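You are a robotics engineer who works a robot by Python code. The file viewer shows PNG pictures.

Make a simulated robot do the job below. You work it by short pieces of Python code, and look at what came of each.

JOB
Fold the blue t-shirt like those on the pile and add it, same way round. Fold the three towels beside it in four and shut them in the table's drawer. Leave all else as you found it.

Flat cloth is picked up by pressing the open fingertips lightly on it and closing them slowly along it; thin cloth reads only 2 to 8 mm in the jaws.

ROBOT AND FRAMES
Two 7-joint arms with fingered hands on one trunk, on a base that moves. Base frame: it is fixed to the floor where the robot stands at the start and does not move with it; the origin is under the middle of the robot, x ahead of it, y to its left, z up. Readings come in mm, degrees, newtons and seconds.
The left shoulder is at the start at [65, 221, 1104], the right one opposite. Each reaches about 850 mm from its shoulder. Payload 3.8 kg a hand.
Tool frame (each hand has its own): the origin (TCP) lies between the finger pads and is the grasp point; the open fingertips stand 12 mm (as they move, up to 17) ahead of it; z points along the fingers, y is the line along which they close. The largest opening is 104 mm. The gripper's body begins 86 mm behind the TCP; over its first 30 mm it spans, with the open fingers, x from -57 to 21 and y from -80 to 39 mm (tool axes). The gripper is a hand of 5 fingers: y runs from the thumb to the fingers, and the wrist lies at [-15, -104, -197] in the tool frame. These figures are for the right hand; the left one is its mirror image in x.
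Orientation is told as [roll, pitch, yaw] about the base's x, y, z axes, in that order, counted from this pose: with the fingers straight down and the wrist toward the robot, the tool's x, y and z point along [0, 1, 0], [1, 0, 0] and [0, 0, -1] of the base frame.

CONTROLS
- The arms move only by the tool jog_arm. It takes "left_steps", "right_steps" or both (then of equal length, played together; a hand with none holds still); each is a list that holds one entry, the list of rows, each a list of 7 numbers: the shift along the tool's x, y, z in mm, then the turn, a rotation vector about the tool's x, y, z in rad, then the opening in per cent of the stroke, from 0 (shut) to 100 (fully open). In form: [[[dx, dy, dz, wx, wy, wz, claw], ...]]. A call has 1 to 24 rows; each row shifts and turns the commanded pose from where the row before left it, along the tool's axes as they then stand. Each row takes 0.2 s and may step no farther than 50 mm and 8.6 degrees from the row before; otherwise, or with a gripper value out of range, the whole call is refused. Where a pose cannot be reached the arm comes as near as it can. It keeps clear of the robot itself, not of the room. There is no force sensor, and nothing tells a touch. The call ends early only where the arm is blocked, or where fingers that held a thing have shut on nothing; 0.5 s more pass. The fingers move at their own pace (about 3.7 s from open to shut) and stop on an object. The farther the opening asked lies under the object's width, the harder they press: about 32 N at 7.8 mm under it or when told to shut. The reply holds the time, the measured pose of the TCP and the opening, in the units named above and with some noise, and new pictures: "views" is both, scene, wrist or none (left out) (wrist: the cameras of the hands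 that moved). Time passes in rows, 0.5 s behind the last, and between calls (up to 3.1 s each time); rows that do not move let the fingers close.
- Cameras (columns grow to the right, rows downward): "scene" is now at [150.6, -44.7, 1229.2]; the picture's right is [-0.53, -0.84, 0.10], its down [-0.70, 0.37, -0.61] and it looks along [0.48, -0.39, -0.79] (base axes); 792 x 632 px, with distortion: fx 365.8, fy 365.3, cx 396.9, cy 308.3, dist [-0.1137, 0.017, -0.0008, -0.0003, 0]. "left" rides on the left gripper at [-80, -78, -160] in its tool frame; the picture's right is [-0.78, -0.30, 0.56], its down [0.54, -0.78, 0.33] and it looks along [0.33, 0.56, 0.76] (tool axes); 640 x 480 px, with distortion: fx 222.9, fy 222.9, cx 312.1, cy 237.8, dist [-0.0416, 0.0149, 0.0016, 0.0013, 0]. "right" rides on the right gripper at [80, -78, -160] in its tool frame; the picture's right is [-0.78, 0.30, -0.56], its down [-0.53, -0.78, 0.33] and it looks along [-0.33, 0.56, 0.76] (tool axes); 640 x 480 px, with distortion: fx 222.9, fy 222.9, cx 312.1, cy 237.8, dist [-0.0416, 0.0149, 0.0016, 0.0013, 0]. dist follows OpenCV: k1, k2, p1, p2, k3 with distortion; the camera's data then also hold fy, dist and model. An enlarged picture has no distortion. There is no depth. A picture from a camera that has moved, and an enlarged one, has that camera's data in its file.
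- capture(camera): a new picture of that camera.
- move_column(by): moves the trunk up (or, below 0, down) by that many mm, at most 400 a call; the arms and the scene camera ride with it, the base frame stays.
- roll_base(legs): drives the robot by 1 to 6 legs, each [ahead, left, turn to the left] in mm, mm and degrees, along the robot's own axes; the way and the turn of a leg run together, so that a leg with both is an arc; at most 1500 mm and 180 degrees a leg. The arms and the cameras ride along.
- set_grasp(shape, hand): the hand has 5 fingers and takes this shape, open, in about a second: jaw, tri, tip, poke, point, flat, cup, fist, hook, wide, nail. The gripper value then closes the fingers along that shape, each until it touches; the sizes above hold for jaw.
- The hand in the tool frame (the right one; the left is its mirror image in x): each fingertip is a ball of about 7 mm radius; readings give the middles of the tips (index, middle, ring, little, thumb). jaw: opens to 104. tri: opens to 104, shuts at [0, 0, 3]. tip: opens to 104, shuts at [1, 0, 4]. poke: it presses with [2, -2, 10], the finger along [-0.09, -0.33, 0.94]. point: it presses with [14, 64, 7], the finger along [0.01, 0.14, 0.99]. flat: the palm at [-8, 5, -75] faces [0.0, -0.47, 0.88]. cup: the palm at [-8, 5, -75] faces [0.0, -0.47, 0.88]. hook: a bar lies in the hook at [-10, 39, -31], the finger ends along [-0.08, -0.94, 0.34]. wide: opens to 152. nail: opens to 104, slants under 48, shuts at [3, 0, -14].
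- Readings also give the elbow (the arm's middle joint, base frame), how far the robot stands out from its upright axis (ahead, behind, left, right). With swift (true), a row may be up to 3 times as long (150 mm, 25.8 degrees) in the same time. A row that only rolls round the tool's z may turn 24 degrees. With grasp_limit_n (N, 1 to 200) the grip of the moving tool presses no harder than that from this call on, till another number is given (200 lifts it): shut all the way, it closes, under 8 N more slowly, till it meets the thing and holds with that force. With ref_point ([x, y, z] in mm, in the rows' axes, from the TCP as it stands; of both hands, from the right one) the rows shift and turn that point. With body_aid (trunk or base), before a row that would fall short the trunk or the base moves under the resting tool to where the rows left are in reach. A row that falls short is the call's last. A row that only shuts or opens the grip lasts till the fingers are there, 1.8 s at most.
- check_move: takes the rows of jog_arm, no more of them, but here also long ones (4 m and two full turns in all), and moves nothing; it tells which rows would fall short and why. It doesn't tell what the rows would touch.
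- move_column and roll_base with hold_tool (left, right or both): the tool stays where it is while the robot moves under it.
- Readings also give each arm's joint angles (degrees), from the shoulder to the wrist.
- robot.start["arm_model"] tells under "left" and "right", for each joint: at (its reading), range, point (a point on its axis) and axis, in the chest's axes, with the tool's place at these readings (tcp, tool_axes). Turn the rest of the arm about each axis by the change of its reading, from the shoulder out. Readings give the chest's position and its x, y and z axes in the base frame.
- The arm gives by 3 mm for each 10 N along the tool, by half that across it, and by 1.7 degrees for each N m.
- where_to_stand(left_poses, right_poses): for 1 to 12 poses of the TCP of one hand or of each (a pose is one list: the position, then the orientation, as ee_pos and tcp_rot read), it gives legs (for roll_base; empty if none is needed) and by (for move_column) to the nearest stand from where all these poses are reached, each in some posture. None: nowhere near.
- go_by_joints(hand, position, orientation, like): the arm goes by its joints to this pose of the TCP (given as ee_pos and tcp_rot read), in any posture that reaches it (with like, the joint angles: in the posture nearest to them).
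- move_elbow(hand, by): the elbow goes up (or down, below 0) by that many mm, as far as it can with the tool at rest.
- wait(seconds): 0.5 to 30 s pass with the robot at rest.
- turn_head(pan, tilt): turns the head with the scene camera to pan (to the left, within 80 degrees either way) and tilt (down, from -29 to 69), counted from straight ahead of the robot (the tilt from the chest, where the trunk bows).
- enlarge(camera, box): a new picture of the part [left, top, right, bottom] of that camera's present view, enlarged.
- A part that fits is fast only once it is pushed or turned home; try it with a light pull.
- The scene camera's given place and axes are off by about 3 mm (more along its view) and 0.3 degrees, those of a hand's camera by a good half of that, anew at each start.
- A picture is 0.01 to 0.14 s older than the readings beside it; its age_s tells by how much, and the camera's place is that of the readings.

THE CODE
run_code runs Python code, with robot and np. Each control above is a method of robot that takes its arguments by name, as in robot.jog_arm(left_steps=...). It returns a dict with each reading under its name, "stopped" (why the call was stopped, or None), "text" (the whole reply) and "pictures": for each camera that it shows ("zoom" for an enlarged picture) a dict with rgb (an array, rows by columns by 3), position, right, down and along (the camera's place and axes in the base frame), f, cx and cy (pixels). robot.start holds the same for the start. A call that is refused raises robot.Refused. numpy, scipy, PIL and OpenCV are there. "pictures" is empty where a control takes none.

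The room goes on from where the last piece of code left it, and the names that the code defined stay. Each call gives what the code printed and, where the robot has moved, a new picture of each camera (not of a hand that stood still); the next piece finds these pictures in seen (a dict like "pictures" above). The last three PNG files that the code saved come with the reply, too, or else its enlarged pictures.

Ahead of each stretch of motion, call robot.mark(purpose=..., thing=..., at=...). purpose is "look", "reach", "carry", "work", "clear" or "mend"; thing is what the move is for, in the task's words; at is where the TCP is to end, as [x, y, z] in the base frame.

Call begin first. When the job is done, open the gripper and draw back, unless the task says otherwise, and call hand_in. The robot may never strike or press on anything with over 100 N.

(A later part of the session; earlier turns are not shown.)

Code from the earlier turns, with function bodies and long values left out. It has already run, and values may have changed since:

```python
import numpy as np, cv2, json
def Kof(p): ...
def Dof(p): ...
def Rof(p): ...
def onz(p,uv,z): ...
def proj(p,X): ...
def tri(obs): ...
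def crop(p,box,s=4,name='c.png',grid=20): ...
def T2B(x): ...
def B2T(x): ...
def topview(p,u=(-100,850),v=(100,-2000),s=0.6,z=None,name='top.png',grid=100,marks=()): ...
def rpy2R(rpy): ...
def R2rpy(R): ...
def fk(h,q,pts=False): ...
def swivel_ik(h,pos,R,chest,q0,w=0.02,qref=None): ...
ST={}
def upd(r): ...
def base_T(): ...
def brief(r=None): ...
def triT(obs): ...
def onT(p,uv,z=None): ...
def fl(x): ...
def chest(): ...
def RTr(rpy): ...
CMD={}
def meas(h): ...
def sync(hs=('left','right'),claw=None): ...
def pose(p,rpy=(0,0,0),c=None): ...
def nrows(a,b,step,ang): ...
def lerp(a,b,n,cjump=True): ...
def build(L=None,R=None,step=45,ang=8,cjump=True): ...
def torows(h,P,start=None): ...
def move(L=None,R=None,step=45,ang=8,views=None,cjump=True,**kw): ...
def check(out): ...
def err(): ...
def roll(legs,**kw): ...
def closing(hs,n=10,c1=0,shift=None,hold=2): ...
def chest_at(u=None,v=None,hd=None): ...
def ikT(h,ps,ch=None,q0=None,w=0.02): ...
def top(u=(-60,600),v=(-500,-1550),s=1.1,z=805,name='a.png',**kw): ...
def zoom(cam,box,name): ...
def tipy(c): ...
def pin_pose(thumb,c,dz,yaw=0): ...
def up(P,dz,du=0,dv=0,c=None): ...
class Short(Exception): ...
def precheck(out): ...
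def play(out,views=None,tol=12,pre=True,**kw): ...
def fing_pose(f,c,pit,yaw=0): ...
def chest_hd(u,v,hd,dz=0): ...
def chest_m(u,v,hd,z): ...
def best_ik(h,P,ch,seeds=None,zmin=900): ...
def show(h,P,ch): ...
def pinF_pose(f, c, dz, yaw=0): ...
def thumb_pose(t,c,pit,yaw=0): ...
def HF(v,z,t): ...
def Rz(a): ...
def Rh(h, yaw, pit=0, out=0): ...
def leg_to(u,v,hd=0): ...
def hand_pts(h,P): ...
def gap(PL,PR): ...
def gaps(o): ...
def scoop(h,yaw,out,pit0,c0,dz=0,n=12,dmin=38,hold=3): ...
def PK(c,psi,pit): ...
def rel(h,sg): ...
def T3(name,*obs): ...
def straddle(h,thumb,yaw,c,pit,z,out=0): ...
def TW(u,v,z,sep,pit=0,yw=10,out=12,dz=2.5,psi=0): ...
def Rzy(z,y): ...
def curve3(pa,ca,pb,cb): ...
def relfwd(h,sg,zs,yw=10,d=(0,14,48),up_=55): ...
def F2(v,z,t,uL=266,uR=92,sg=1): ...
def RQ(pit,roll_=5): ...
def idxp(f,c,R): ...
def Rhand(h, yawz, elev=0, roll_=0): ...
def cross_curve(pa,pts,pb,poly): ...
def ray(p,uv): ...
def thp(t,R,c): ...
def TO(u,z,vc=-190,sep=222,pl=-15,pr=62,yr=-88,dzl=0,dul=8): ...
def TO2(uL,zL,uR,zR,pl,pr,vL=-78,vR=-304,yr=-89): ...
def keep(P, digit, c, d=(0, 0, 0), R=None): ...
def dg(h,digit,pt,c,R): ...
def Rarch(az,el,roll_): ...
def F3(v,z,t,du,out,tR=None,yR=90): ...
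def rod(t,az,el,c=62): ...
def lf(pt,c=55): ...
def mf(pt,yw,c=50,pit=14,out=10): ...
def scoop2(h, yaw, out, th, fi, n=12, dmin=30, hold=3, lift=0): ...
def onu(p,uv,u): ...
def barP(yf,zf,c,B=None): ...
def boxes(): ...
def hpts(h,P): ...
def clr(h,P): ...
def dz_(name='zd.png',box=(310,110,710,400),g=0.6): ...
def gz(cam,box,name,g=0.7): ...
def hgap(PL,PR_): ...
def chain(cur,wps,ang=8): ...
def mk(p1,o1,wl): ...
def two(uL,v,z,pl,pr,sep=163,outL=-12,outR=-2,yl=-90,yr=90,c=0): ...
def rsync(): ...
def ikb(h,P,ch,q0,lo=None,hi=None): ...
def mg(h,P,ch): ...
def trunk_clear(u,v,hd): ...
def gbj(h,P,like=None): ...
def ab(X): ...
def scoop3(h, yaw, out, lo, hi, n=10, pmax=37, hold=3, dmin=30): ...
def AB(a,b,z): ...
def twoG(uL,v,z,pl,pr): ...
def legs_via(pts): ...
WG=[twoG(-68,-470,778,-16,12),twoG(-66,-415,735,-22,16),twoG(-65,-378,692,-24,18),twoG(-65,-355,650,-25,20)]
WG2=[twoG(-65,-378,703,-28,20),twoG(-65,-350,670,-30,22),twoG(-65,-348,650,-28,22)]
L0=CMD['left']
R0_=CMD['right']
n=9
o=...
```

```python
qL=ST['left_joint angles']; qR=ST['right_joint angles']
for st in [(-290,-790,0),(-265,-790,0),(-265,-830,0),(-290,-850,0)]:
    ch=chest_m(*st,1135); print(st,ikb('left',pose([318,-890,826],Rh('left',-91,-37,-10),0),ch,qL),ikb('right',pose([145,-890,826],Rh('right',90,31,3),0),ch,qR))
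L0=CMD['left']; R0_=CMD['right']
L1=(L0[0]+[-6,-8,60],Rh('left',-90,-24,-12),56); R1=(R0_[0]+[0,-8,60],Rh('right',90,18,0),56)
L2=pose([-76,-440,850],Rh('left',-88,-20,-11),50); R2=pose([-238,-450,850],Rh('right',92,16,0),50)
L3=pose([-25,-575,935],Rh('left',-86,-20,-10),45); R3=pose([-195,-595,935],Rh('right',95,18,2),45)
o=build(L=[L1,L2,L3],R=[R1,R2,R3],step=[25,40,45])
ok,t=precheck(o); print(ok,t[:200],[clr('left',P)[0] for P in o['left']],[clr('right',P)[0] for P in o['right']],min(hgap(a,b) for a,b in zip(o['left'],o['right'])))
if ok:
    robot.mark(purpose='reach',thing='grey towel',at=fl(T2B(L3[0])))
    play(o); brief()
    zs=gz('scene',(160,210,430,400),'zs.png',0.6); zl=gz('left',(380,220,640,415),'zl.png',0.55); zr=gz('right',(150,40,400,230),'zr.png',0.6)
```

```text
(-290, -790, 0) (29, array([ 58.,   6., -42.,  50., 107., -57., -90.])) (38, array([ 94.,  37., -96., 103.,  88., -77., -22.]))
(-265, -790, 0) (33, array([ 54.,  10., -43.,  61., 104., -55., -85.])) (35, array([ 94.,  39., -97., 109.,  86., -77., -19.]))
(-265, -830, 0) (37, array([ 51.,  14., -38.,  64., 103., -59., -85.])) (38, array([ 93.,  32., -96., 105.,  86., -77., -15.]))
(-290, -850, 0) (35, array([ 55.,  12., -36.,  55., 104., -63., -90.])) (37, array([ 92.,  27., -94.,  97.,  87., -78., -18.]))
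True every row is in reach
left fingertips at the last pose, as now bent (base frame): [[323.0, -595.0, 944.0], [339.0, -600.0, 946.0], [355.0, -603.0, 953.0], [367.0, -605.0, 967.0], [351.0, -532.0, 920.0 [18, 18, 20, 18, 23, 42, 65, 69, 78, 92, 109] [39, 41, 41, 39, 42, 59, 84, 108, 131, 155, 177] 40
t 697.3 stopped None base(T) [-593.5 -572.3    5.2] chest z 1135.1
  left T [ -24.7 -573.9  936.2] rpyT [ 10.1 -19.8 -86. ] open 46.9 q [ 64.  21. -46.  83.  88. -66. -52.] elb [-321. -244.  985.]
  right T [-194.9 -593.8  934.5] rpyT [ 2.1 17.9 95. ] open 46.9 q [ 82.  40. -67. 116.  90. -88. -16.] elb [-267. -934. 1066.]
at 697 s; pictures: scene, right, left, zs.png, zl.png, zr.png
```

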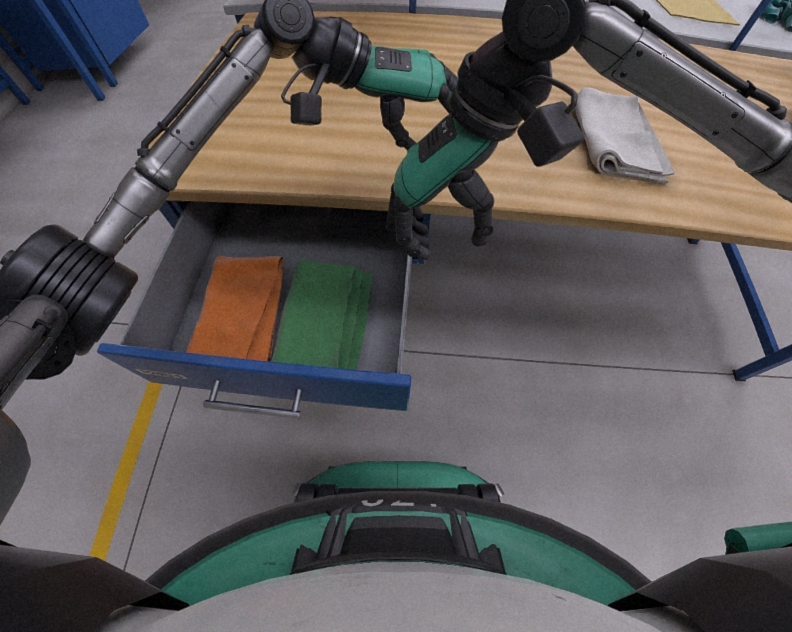

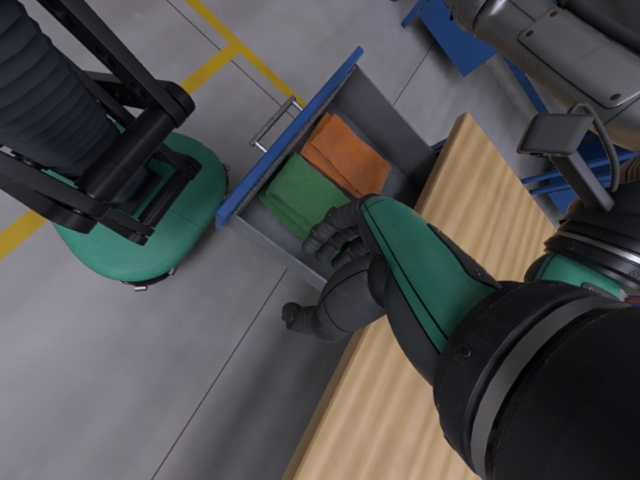

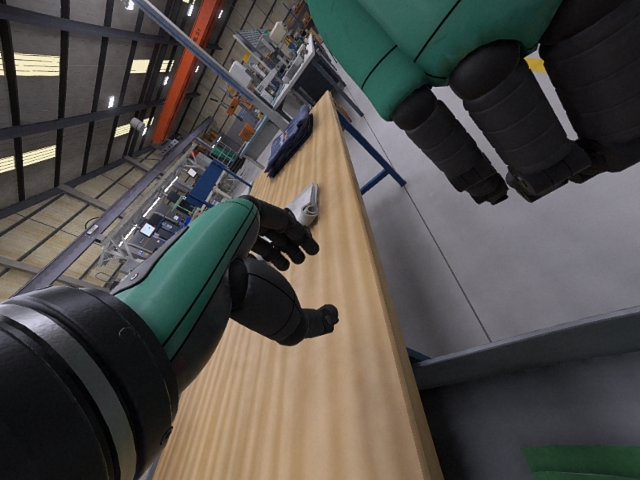

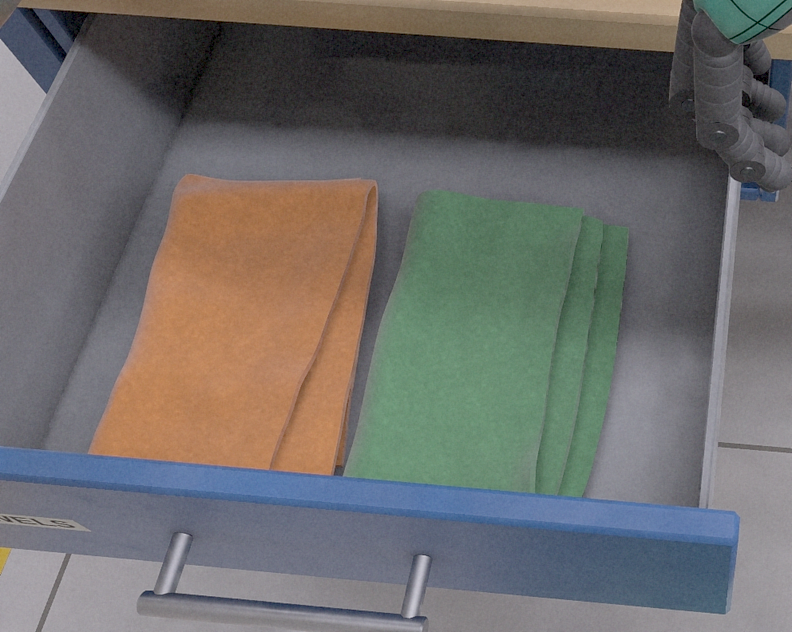

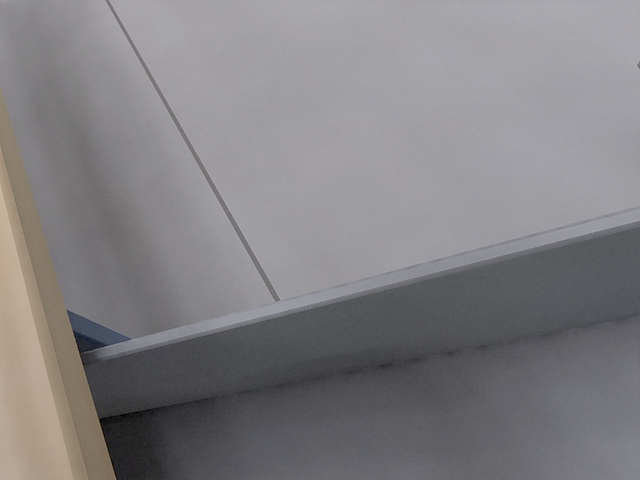

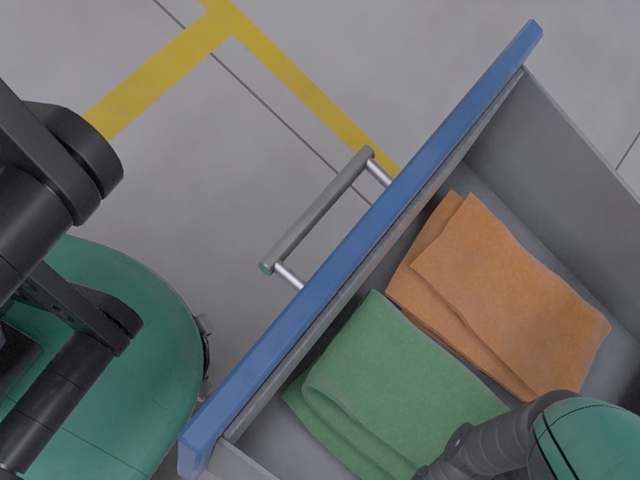

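```python
robot.mark(purpose='reach',thing='grey towel',at=fl(T2B([290,-860,935])))
r=roll(legs_via([(-550,-795,2),(-272,-805,0)])); brief()
zs=gz('scene',(380,130,640,380),'zs.png',0.9); zl=gz('left',(300,130,640,385),'zl.png',0.9); zr=gz('right',(130,150,430,375),'zr.png',0.9)
```

```text
t 701.8 stopped None base(T) [-260.3 -801.8    0.6] chest z 1135.4
  left T [ 301.6 -849.3  936.5] rpyT [ 10.2 -20.1 -90.7] open 46.9 q [ 64.  21. -45.  83.  88. -66. -52.] elb [  33. -495.  984.]
  right T [ 130.1 -854.7  934.3] rpyT [ 1.9 18.  90.3] open 46.9 q [ 82.  40. -67. 116.  90. -88. -16.] elb [   31. -1187.  1067.]
at 702 s; pictures: scene, right, left, zs.png, zl.png, zr.png
```

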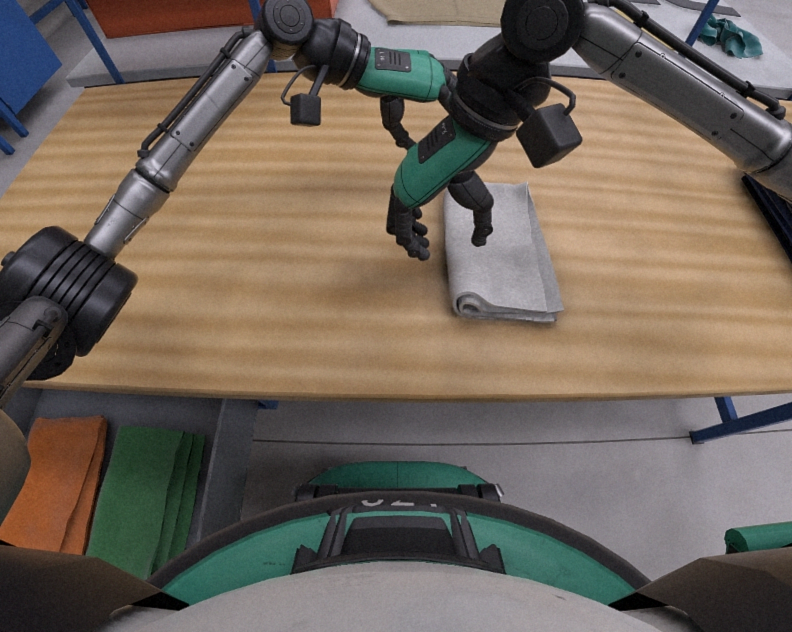

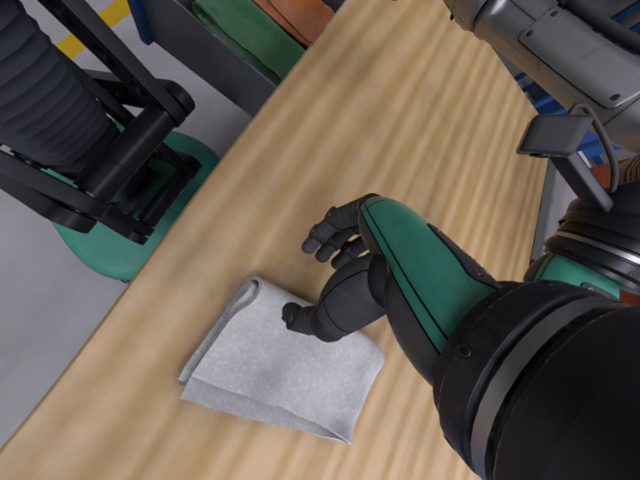

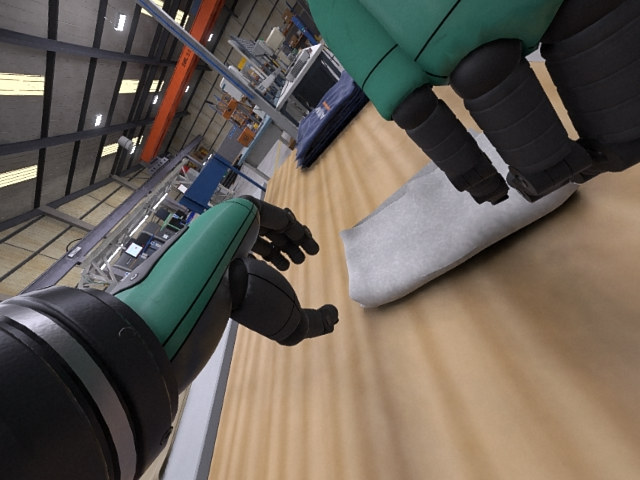

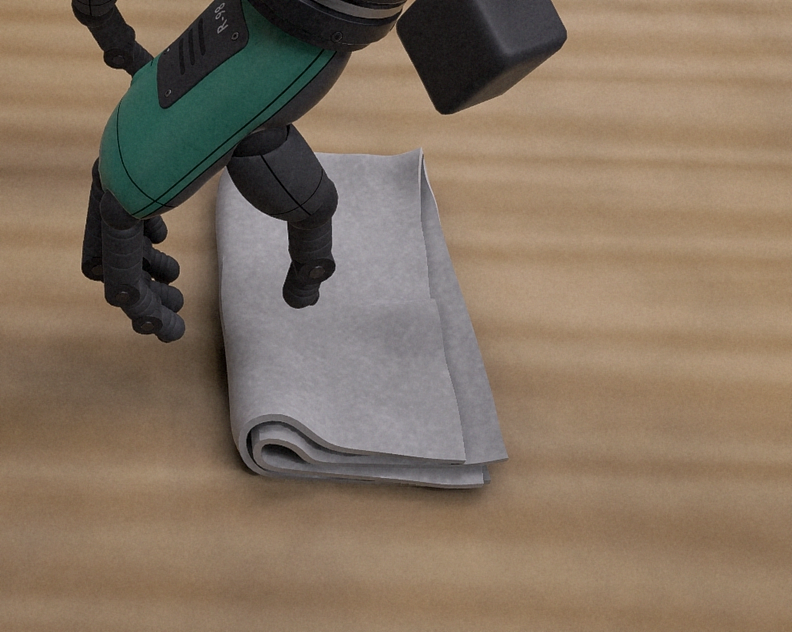

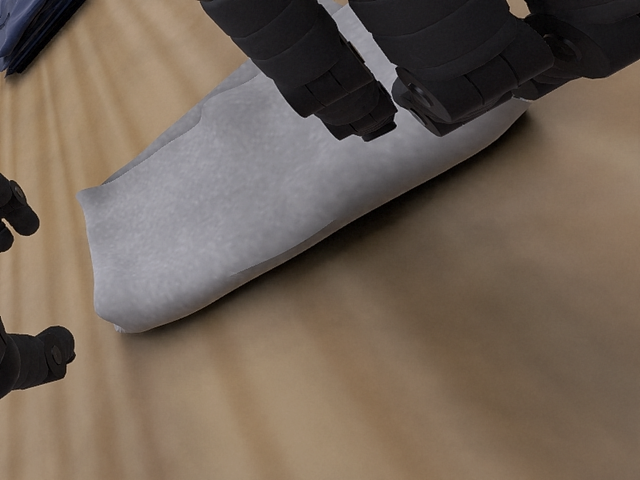

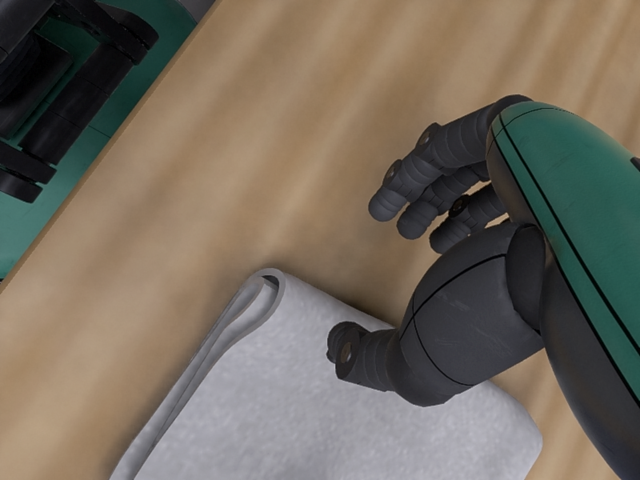

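```python
T3('near top of tube',(zs,(272,415)),(zr,(283,292)))
T3('near nose',(zs,(238,442)),(zr,(270,268)))
for uv in [(236,445),(229,400),(223,330),(217,250),(218,190)]: print(uv,onT(zs,uv,823).round())
for uv in [(525,113),(460,165),(350,222),(250,280),(190,315),(130,332)]: print(uv,onT(zl,uv,810).round())
print('far corner',onT(zl,(97,310),825).round(),onT(zr,(541,440),825).round(),'far right',onT(zs,(421,150),835).round())
print('near right',[onT(zs,uv,z).round() for uv,z in (((464,461),825),((507,459),820),((488,480),812))])
```

```text
near top of tube [ 113.6 -882.   861.3] [2.9 2.9]
near nose [ 107.  -870.3  840. ] [1.2 1.2]
(236, 445) [ 115. -871.  823.]
(229, 400) [ 145. -869.  823.]
(223, 330) [ 196. -868.  823.]
(217, 250) [ 259. -868.  823.]
(218, 190) [ 312. -871.  823.]
(525, 113) [ 105. -883.  810.]
(460, 165) [ 136. -876.  810.]
(350, 222) [ 186. -878.  810.]
(250, 280) [ 245. -877.  810.]
(190, 315) [ 288. -876.  810.]
(130, 332) [ 334. -887.  810.]
far corner [ 348. -907.  825.] [ 355. -887.  825.] far right [  339. -1008.   835.]
near right [array([ 105., -997.,  825.]), array([  110., -1023.,   820.]), array([  100., -1014.,   812.])]
at 702 s; pictures: none, as the robot has not moved
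```

```python
sL=scoop3('left',-90.5,-10,[309,-852,811.5],[308.5,-908,831.5],n=11)
sR=scoop3('right',90,3,[142,-850,815],[142,-911,835],pmax=33,n=11)
o=build(L=[up(sL[0],45),sL[0]],R=[up(sR[0],45),sR[0]],step=[30,14])
o['left']+=sL[1:]; o['right']+=sR[1:]
print(min(hgap(a,b) for a,b in zip(o['left'],o['right'])))
robot.mark(purpose='reach',thing='grey towel',at=fl(T2B(sL[-1][0])))
play(o,grasp_limit_n=15); brief(); err()
zs=gz('scene',(380,150,620,380),'zs.png',0.9); zl=gz('left',(230,150,560,400),'zl.png',0.8); zr=gz('right',(190,180,410,345),'zr.png',0.9)
```

```text
43
t 706.8 stopped None base(T) [-260.1 -801.8    0.6] chest z 1135.1
  left T [ 308.3 -893.5  823.6] rpyT [ 10.2 -36.8 -90.6] open 10.9 q [ 49.  10. -39.  66.  99. -56. -82.] elb [  -4. -545.  920.]
  right T [ 142.8 -896.4  826.4] rpyT [ 3.  32.9 90.1] open 11.9 q [ 76.  38. -78. 110.  76. -90. -18.] elb [   30. -1177.  1038.]
  left meas-cmd [0.3 0.4 0.3] deg [ 0.2 -0.2  0. ] open 10.9 tips [[-6.1, 13.8, 3.2], [10.4, 14.0, 3.8], [28.1, 7.2, 0.5], [42.7, 8.9, -11.5], [0.8, -8.0, 1.5]]
  right meas-cmd [0.6 0.1 0.3] deg [0.1 0.  0.1] open 11.9 tips [[5.9, 13.0, 4.3], [-11.7, 13.5, 3.9], [-27.8, 9.7, 1.4], [-41.6, 11.3, -11.9], [-0.4, -8.7, 1.2]]
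at 707 s; pictures: scene, right, left, zs.png, zl.png, zr.png
```

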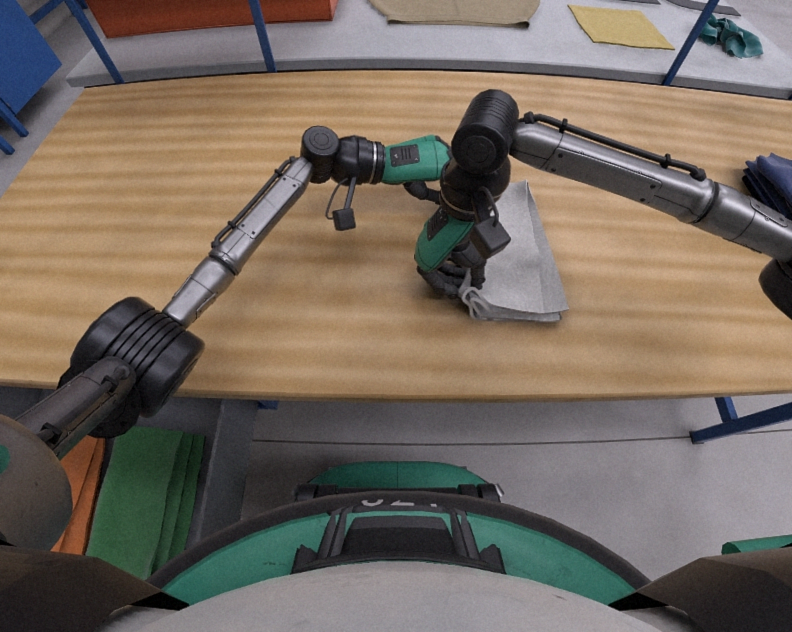

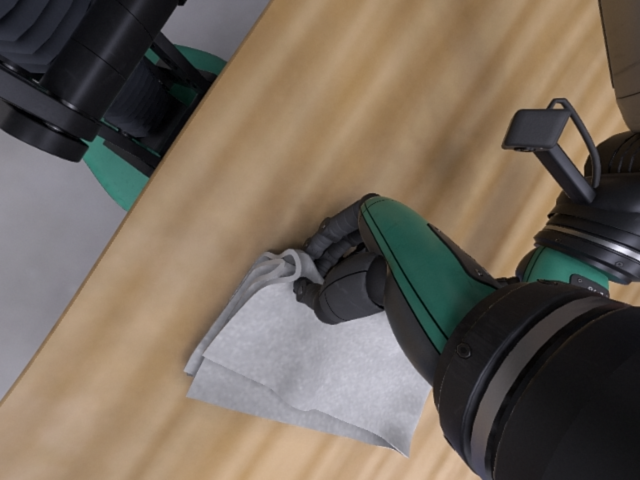

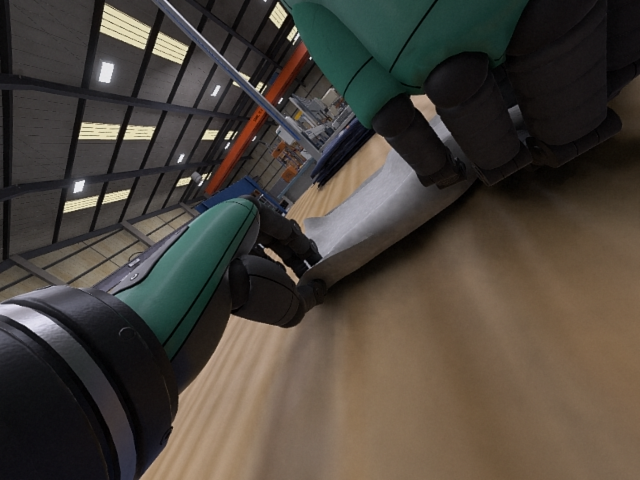

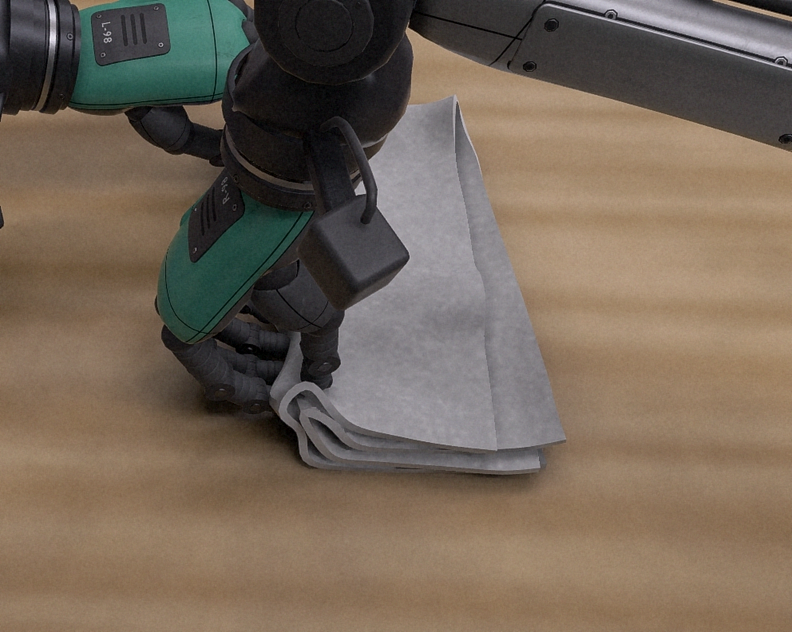

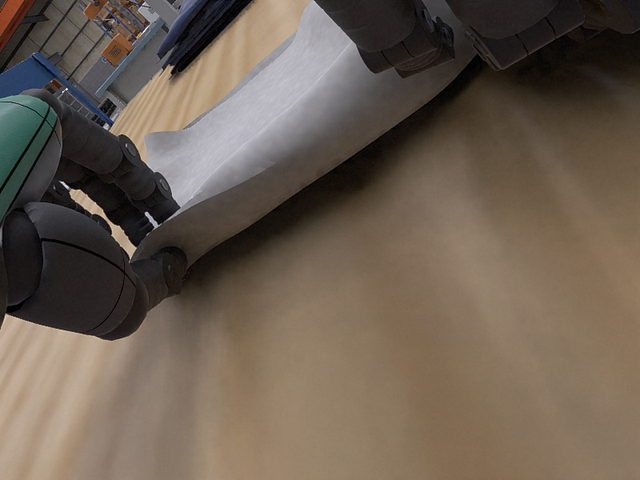

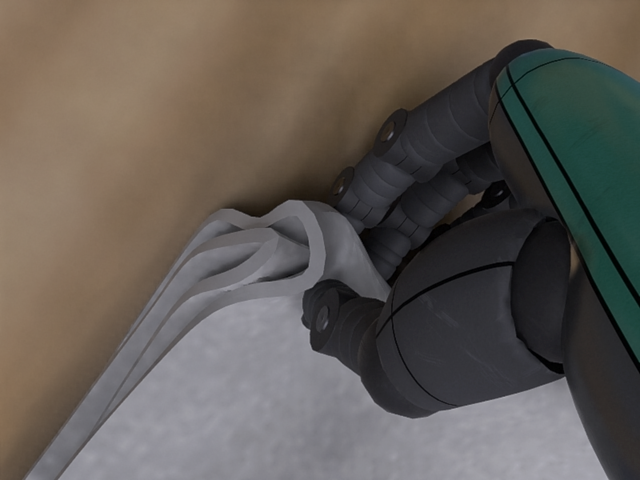

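```python
L0=CMD['left']; R0_=CMD['right']
L1=(L0[0]+[0,-15,70],Rh('left',-90.5,-26,-10),0); R1=(R0_[0]+[0,-13,70],Rh('right',90,22,2),0)
L2=(L0[0]+[0,-35,165],Rh('left',-90.5,-14,-10),0); R2=(R0_[0]+[0,-32,165],Rh('right',90,10,0),0)
robot.mark(purpose='carry',thing='grey towel',at=fl(T2B(L2[0])))
move(L=[L1],R=[R1],step=14); brief()
zs=gz('scene',(400,150,640,380),'zs.png',0.9); zr=gz('right',(160,180,410,370),'zr.png',0.9)
```

```text
t 708.5 stopped None base(T) [-260.1 -801.9    0.6] chest z 1134.9
  left T [ 308.6 -908.4  892.9] rpyT [  9.6 -25.9 -90.5] open 5.4 q [ 60.  12. -47.  74.  88. -58. -60.] elb [  31. -537.  963.]
  right T [ 143.1 -910.3  896.5] rpyT [ 1.6 22.  89.8] open 9.2 q [ 78.  47. -68. 117.  86. -88. -22.] elb [    5. -1216.  1058.]
at 709 s; pictures: scene, right, left, zs.png, zr.png
```

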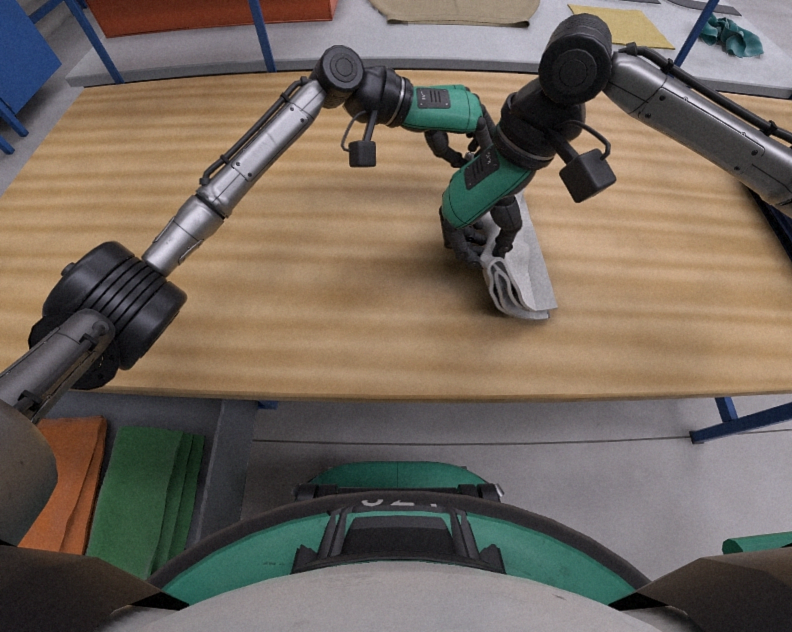

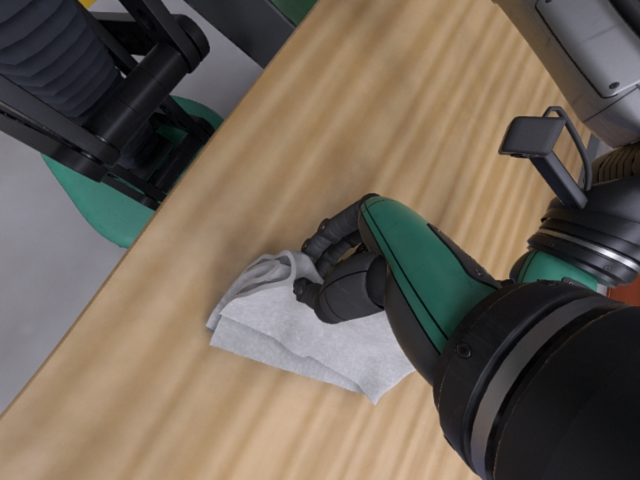

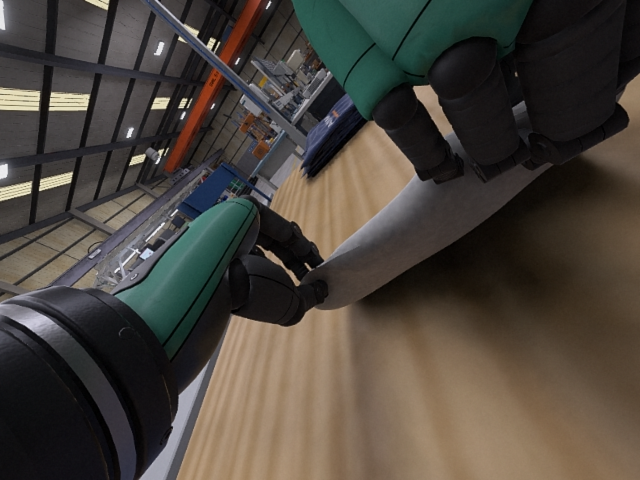

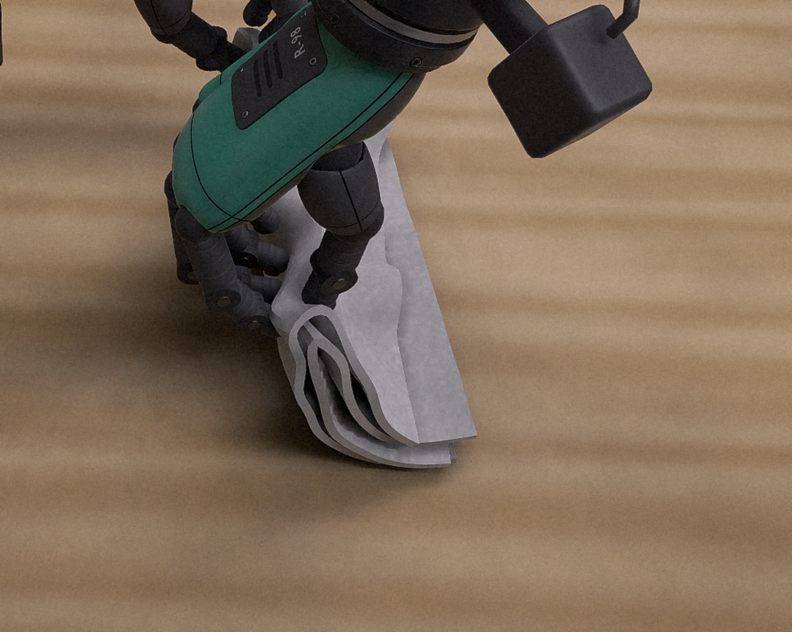

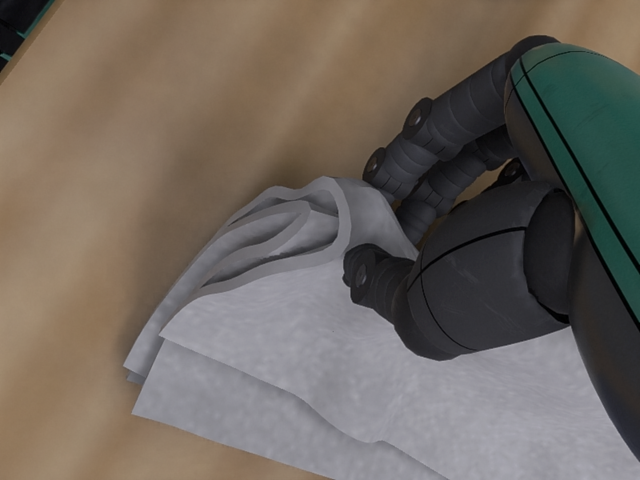

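```python
move(L=[L2],R=[R2],step=20); brief(); err()
zs=gz('scene',(420,110,700,370),'zs.png',0.9); zr=gz('right',(160,180,410,370),'zr.png',0.9); zl=gz('left',(230,150,620,440),'zl.png',0.8)
```

```text
t 710.3 stopped None base(T) [-260.2 -801.8    0.6] chest z 1135.1
  left T [ 308.6 -928.4  987.6] rpyT [  9.7 -13.8 -90.3] open 5.1 q [ 78.   8. -52.  72.  82. -68. -43.] elb [  72. -563. 1039.]
  right T [ 143.1 -928.3  991.2] rpyT [ 0.1 10.1 90.1] open 9.2 q [ 81.  56. -56. 118. 103. -87. -28.] elb [  -20. -1248.  1087.]
  left meas-cmd [ 0.6  0.5 -0.7] deg [0.2 0.3 0.1] open 5.1 tips [[-5.7, 10.4, 4.2], [10.6, 9.9, 3.9], [27.8, 4.4, 0.3], [42.9, 7.3, -12.3], [-0.3, -9.5, 2.2]]
  right meas-cmd [0.9 0.2 0.1] deg [-0.1  0.1  0.1] open 9.2 tips [[6.2, 11.5, 4.0], [-11.7, 13.5, 3.9], [-27.8, 8.1, 0.5], [-41.9, 8.5, -12.3], [-0.2, -8.3, 0.9]]
at 712 s; pictures: scene, right, left, zs.png, zr.png, zl.png
```

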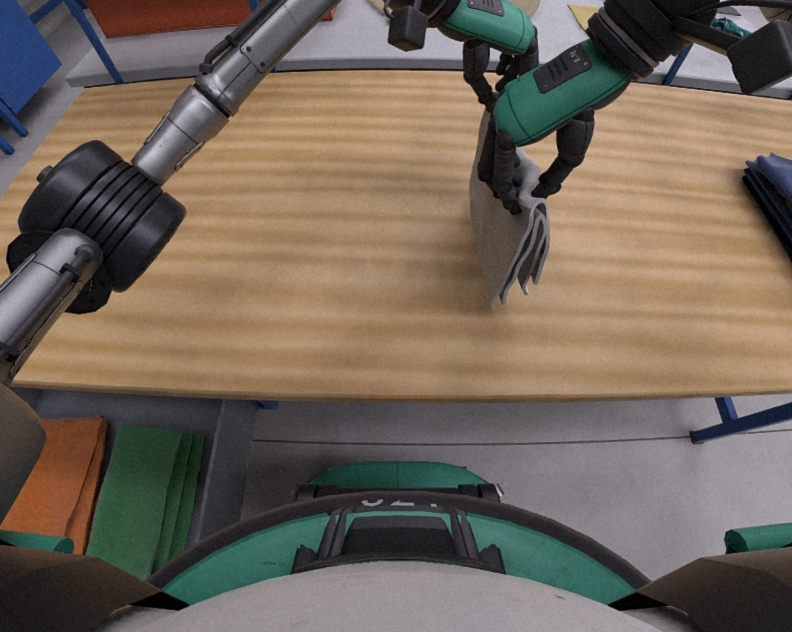

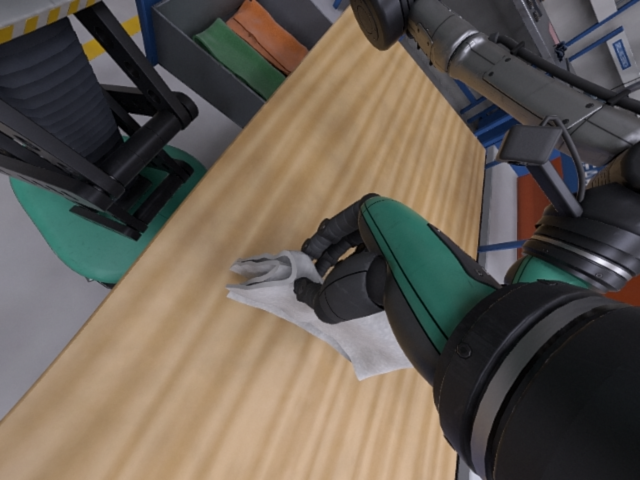

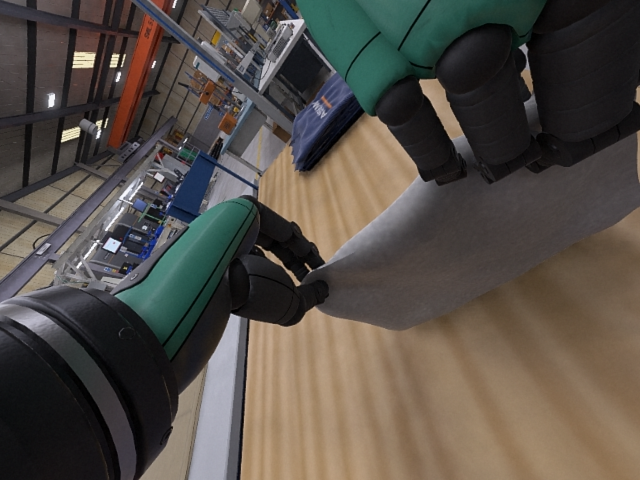

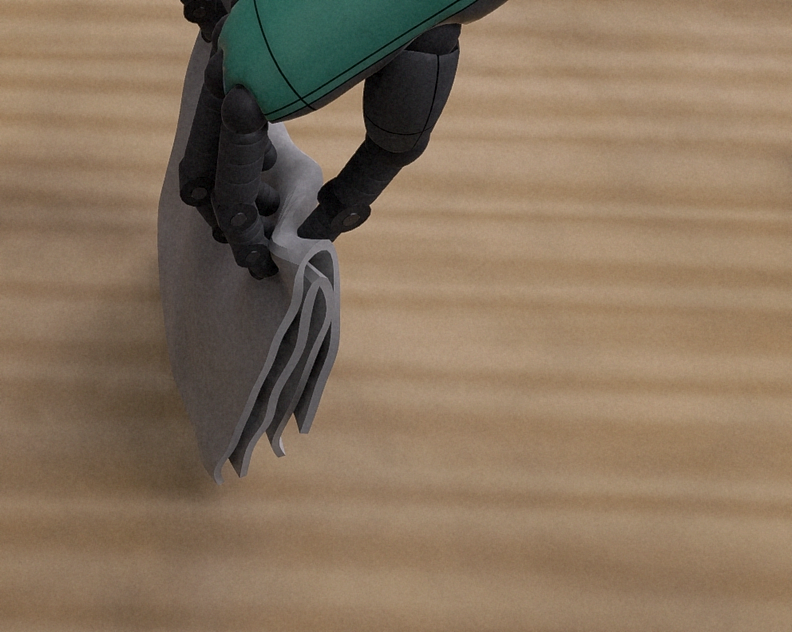

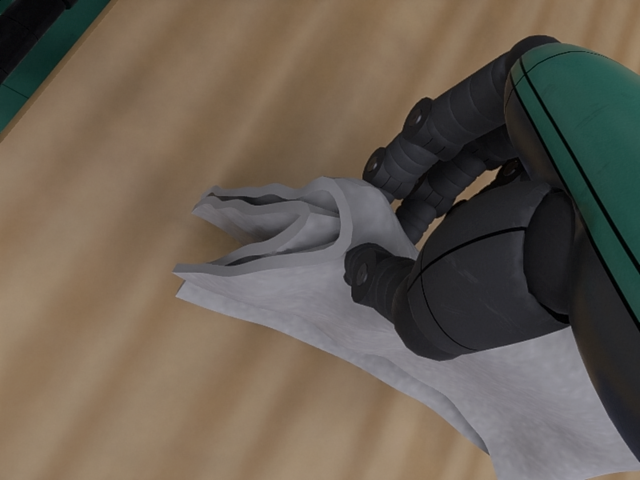

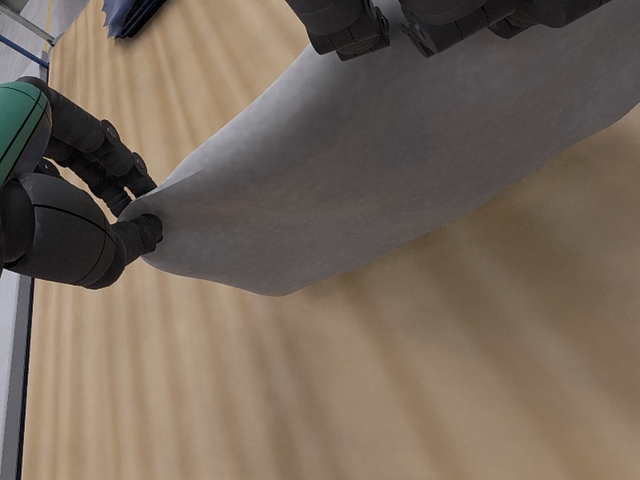

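```python
robot.mark(purpose='carry',thing='grey towel',at=fl(T2B([-30,-660,990])))
r=roll(legs_via([(-545,-785,0.6),(-605,-555,2)])); rsync(); brief()
sepG=float(np.linalg.norm(CMD['left'][0]-CMD['right'][0])); print(sepG)
sc0=seen['scene'] if False else r['pictures']['scene']
zs=gz('scene',(170,190,440,400),'zs.png',0.6)
```

```text
t 715.6 stopped None base(T) [-607.8 -564.7    2.2] chest z 1135.2
  left T [ -33.1 -674.4  987.8] rpyT [  9.8 -13.9 -88.9] open 5.1 q [ 78.   8. -52.  72.  82. -68. -43.] elb [-280. -316. 1039.]
  right T [-198.6 -679.2  990.9] rpyT [ 0.1 10.2 91.6] open 9.2 q [ 81.  56. -56. 118. 103. -87. -28.] elb [ -353. -1003.  1087.]
165.59664851681026
at 716 s; pictures: scene, right, left, zs.png
```

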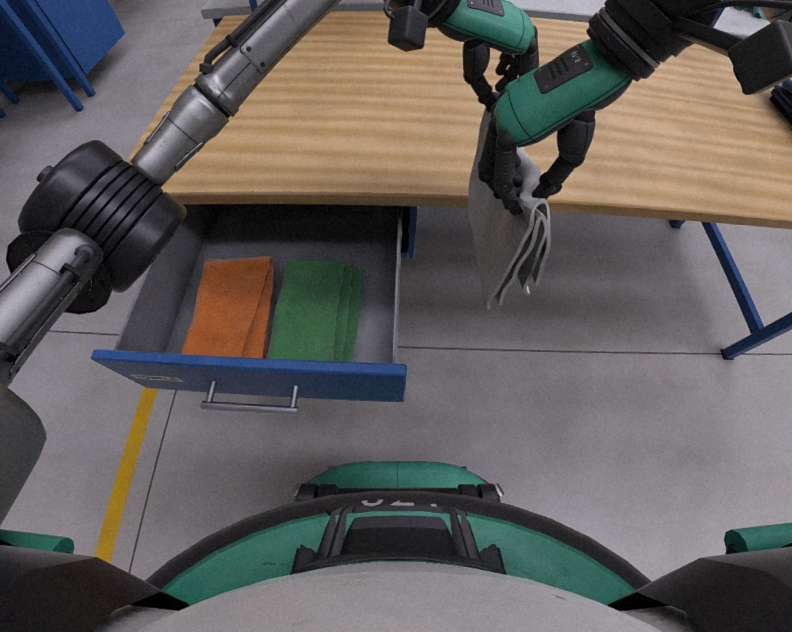

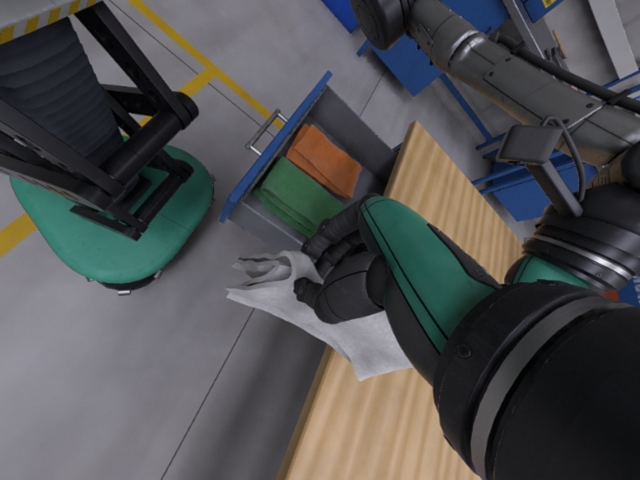

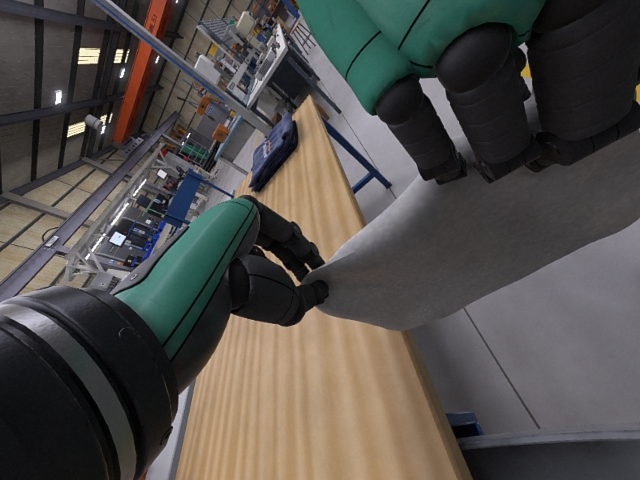

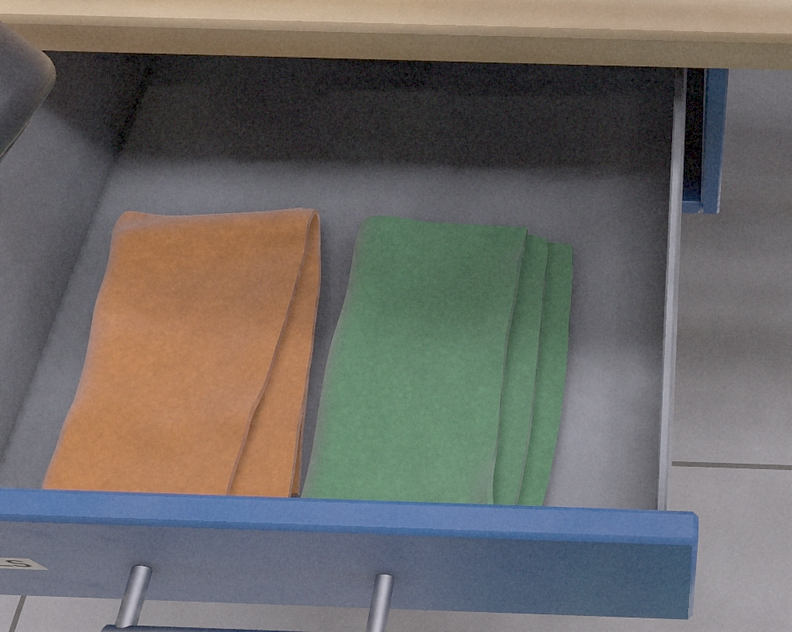

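```python
for nm,z,uvs in (('nose',628,[(360,222),(335,340),(304,490)]),('outer top',635,[(526,232),(505,360),(492,495)]),('inner top',630,[(547,240),(535,370),(520,500)]),('bottom',622,[(572,247),(567,380),(546,500)]),('table edge',805,[(600,20)]),('rwall',733,[(676,90),(662,500)])):
    print(nm,[onT(zs,uv,z).round().tolist() for uv in uvs])
WA=[twoG(-70,-600,950,-13,10),twoG(-72,-510,900,-13,10),twoG(-71,-503,840,-13,10),twoG(-69,-503,775,-14,10)]
WB=[twoG(-67,-470,765,-17,13),twoG(-65,-440,755,-20,15),twoG(-65,-415,738,-24,18)]
WC=[twoG(-65,-385,712,-28,20),twoG(-65,-362,688,-30,22),twoG(-65,-355,670,-30,22)]
o=build(L=[w[0] for w in WA+WB+WC],R=[w[1] for w in WA+WB+WC],step=[30,28,25,18,13,13,13,13,12,10])
ok,t=precheck(o); print(len(o['left']),ok,t[:200],min(clr('left',P)[0] for P in o['left']),min(clr('right',P)[0] for P in o['right']))
if ok:
    robot.mark(purpose='carry',thing='grey towel',at=fl(T2B(WC[-1][0][0])))
    move(L=[w[0] for w in WA],R=[w[1] for w in WA],step=[30,28,25,18]); brief()
    zs2=gz('scene',(250,170,470,400),'zs.png',0.7); zl=gz('left',(230,150,620,440),'zl.png',0.6); zr=gz('right',(150,180,450,405),'zr.png',0.7)
```

```text
nose [[-25.0, -313.0, 628.0], [-125.0, -314.0, 628.0], [-236.0, -315.0, 628.0]]
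outer top [[-34.0, -438.0, 635.0], [-140.0, -435.0, 635.0], [-238.0, -438.0, 635.0]]
inner top [[-37.0, -453.0, 630.0], [-145.0, -455.0, 630.0], [-238.0, -455.0, 630.0]]
bottom [[-37.0, -471.0, 622.0], [-148.0, -476.0, 622.0], [-235.0, -470.0, 622.0]]
table edge [[1.0, -500.0, 805.0]]
rwall [[15.0, -545.0, 733.0], [-274.0, -547.0, 733.0]]
33 True every row is in reach
left fingertips at the last pose, as now bent (base frame): [[378.0, -355.0, 671.0], [394.0, -360.0, 674.0], [413.0, -357.0, 677.0], [425.0, -357.0, 691.0], [391.0, -340.0, 664.0 11 36
t 722.5 stopped None base(T) [-607.8 -564.8    2.2] chest z 1134.2
  left T [ -69.1 -503.4  775. ] rpyT [ 11.8 -13.7 -89.7] open 5.1 q [ 48.  32. -47.  85.  88. -59. -70.] elb [-385. -197.  940.]
  right T [-234.6 -503.4  778. ] rpyT [ 0.1  9.8 90. ] open 9.2 q [ 68.  29. -81. 109.  68. -65. -12.] elb [-305. -891.  993.]
at 723 s; pictures: scene, right, left, zs.png, zl.png, zr.png
```

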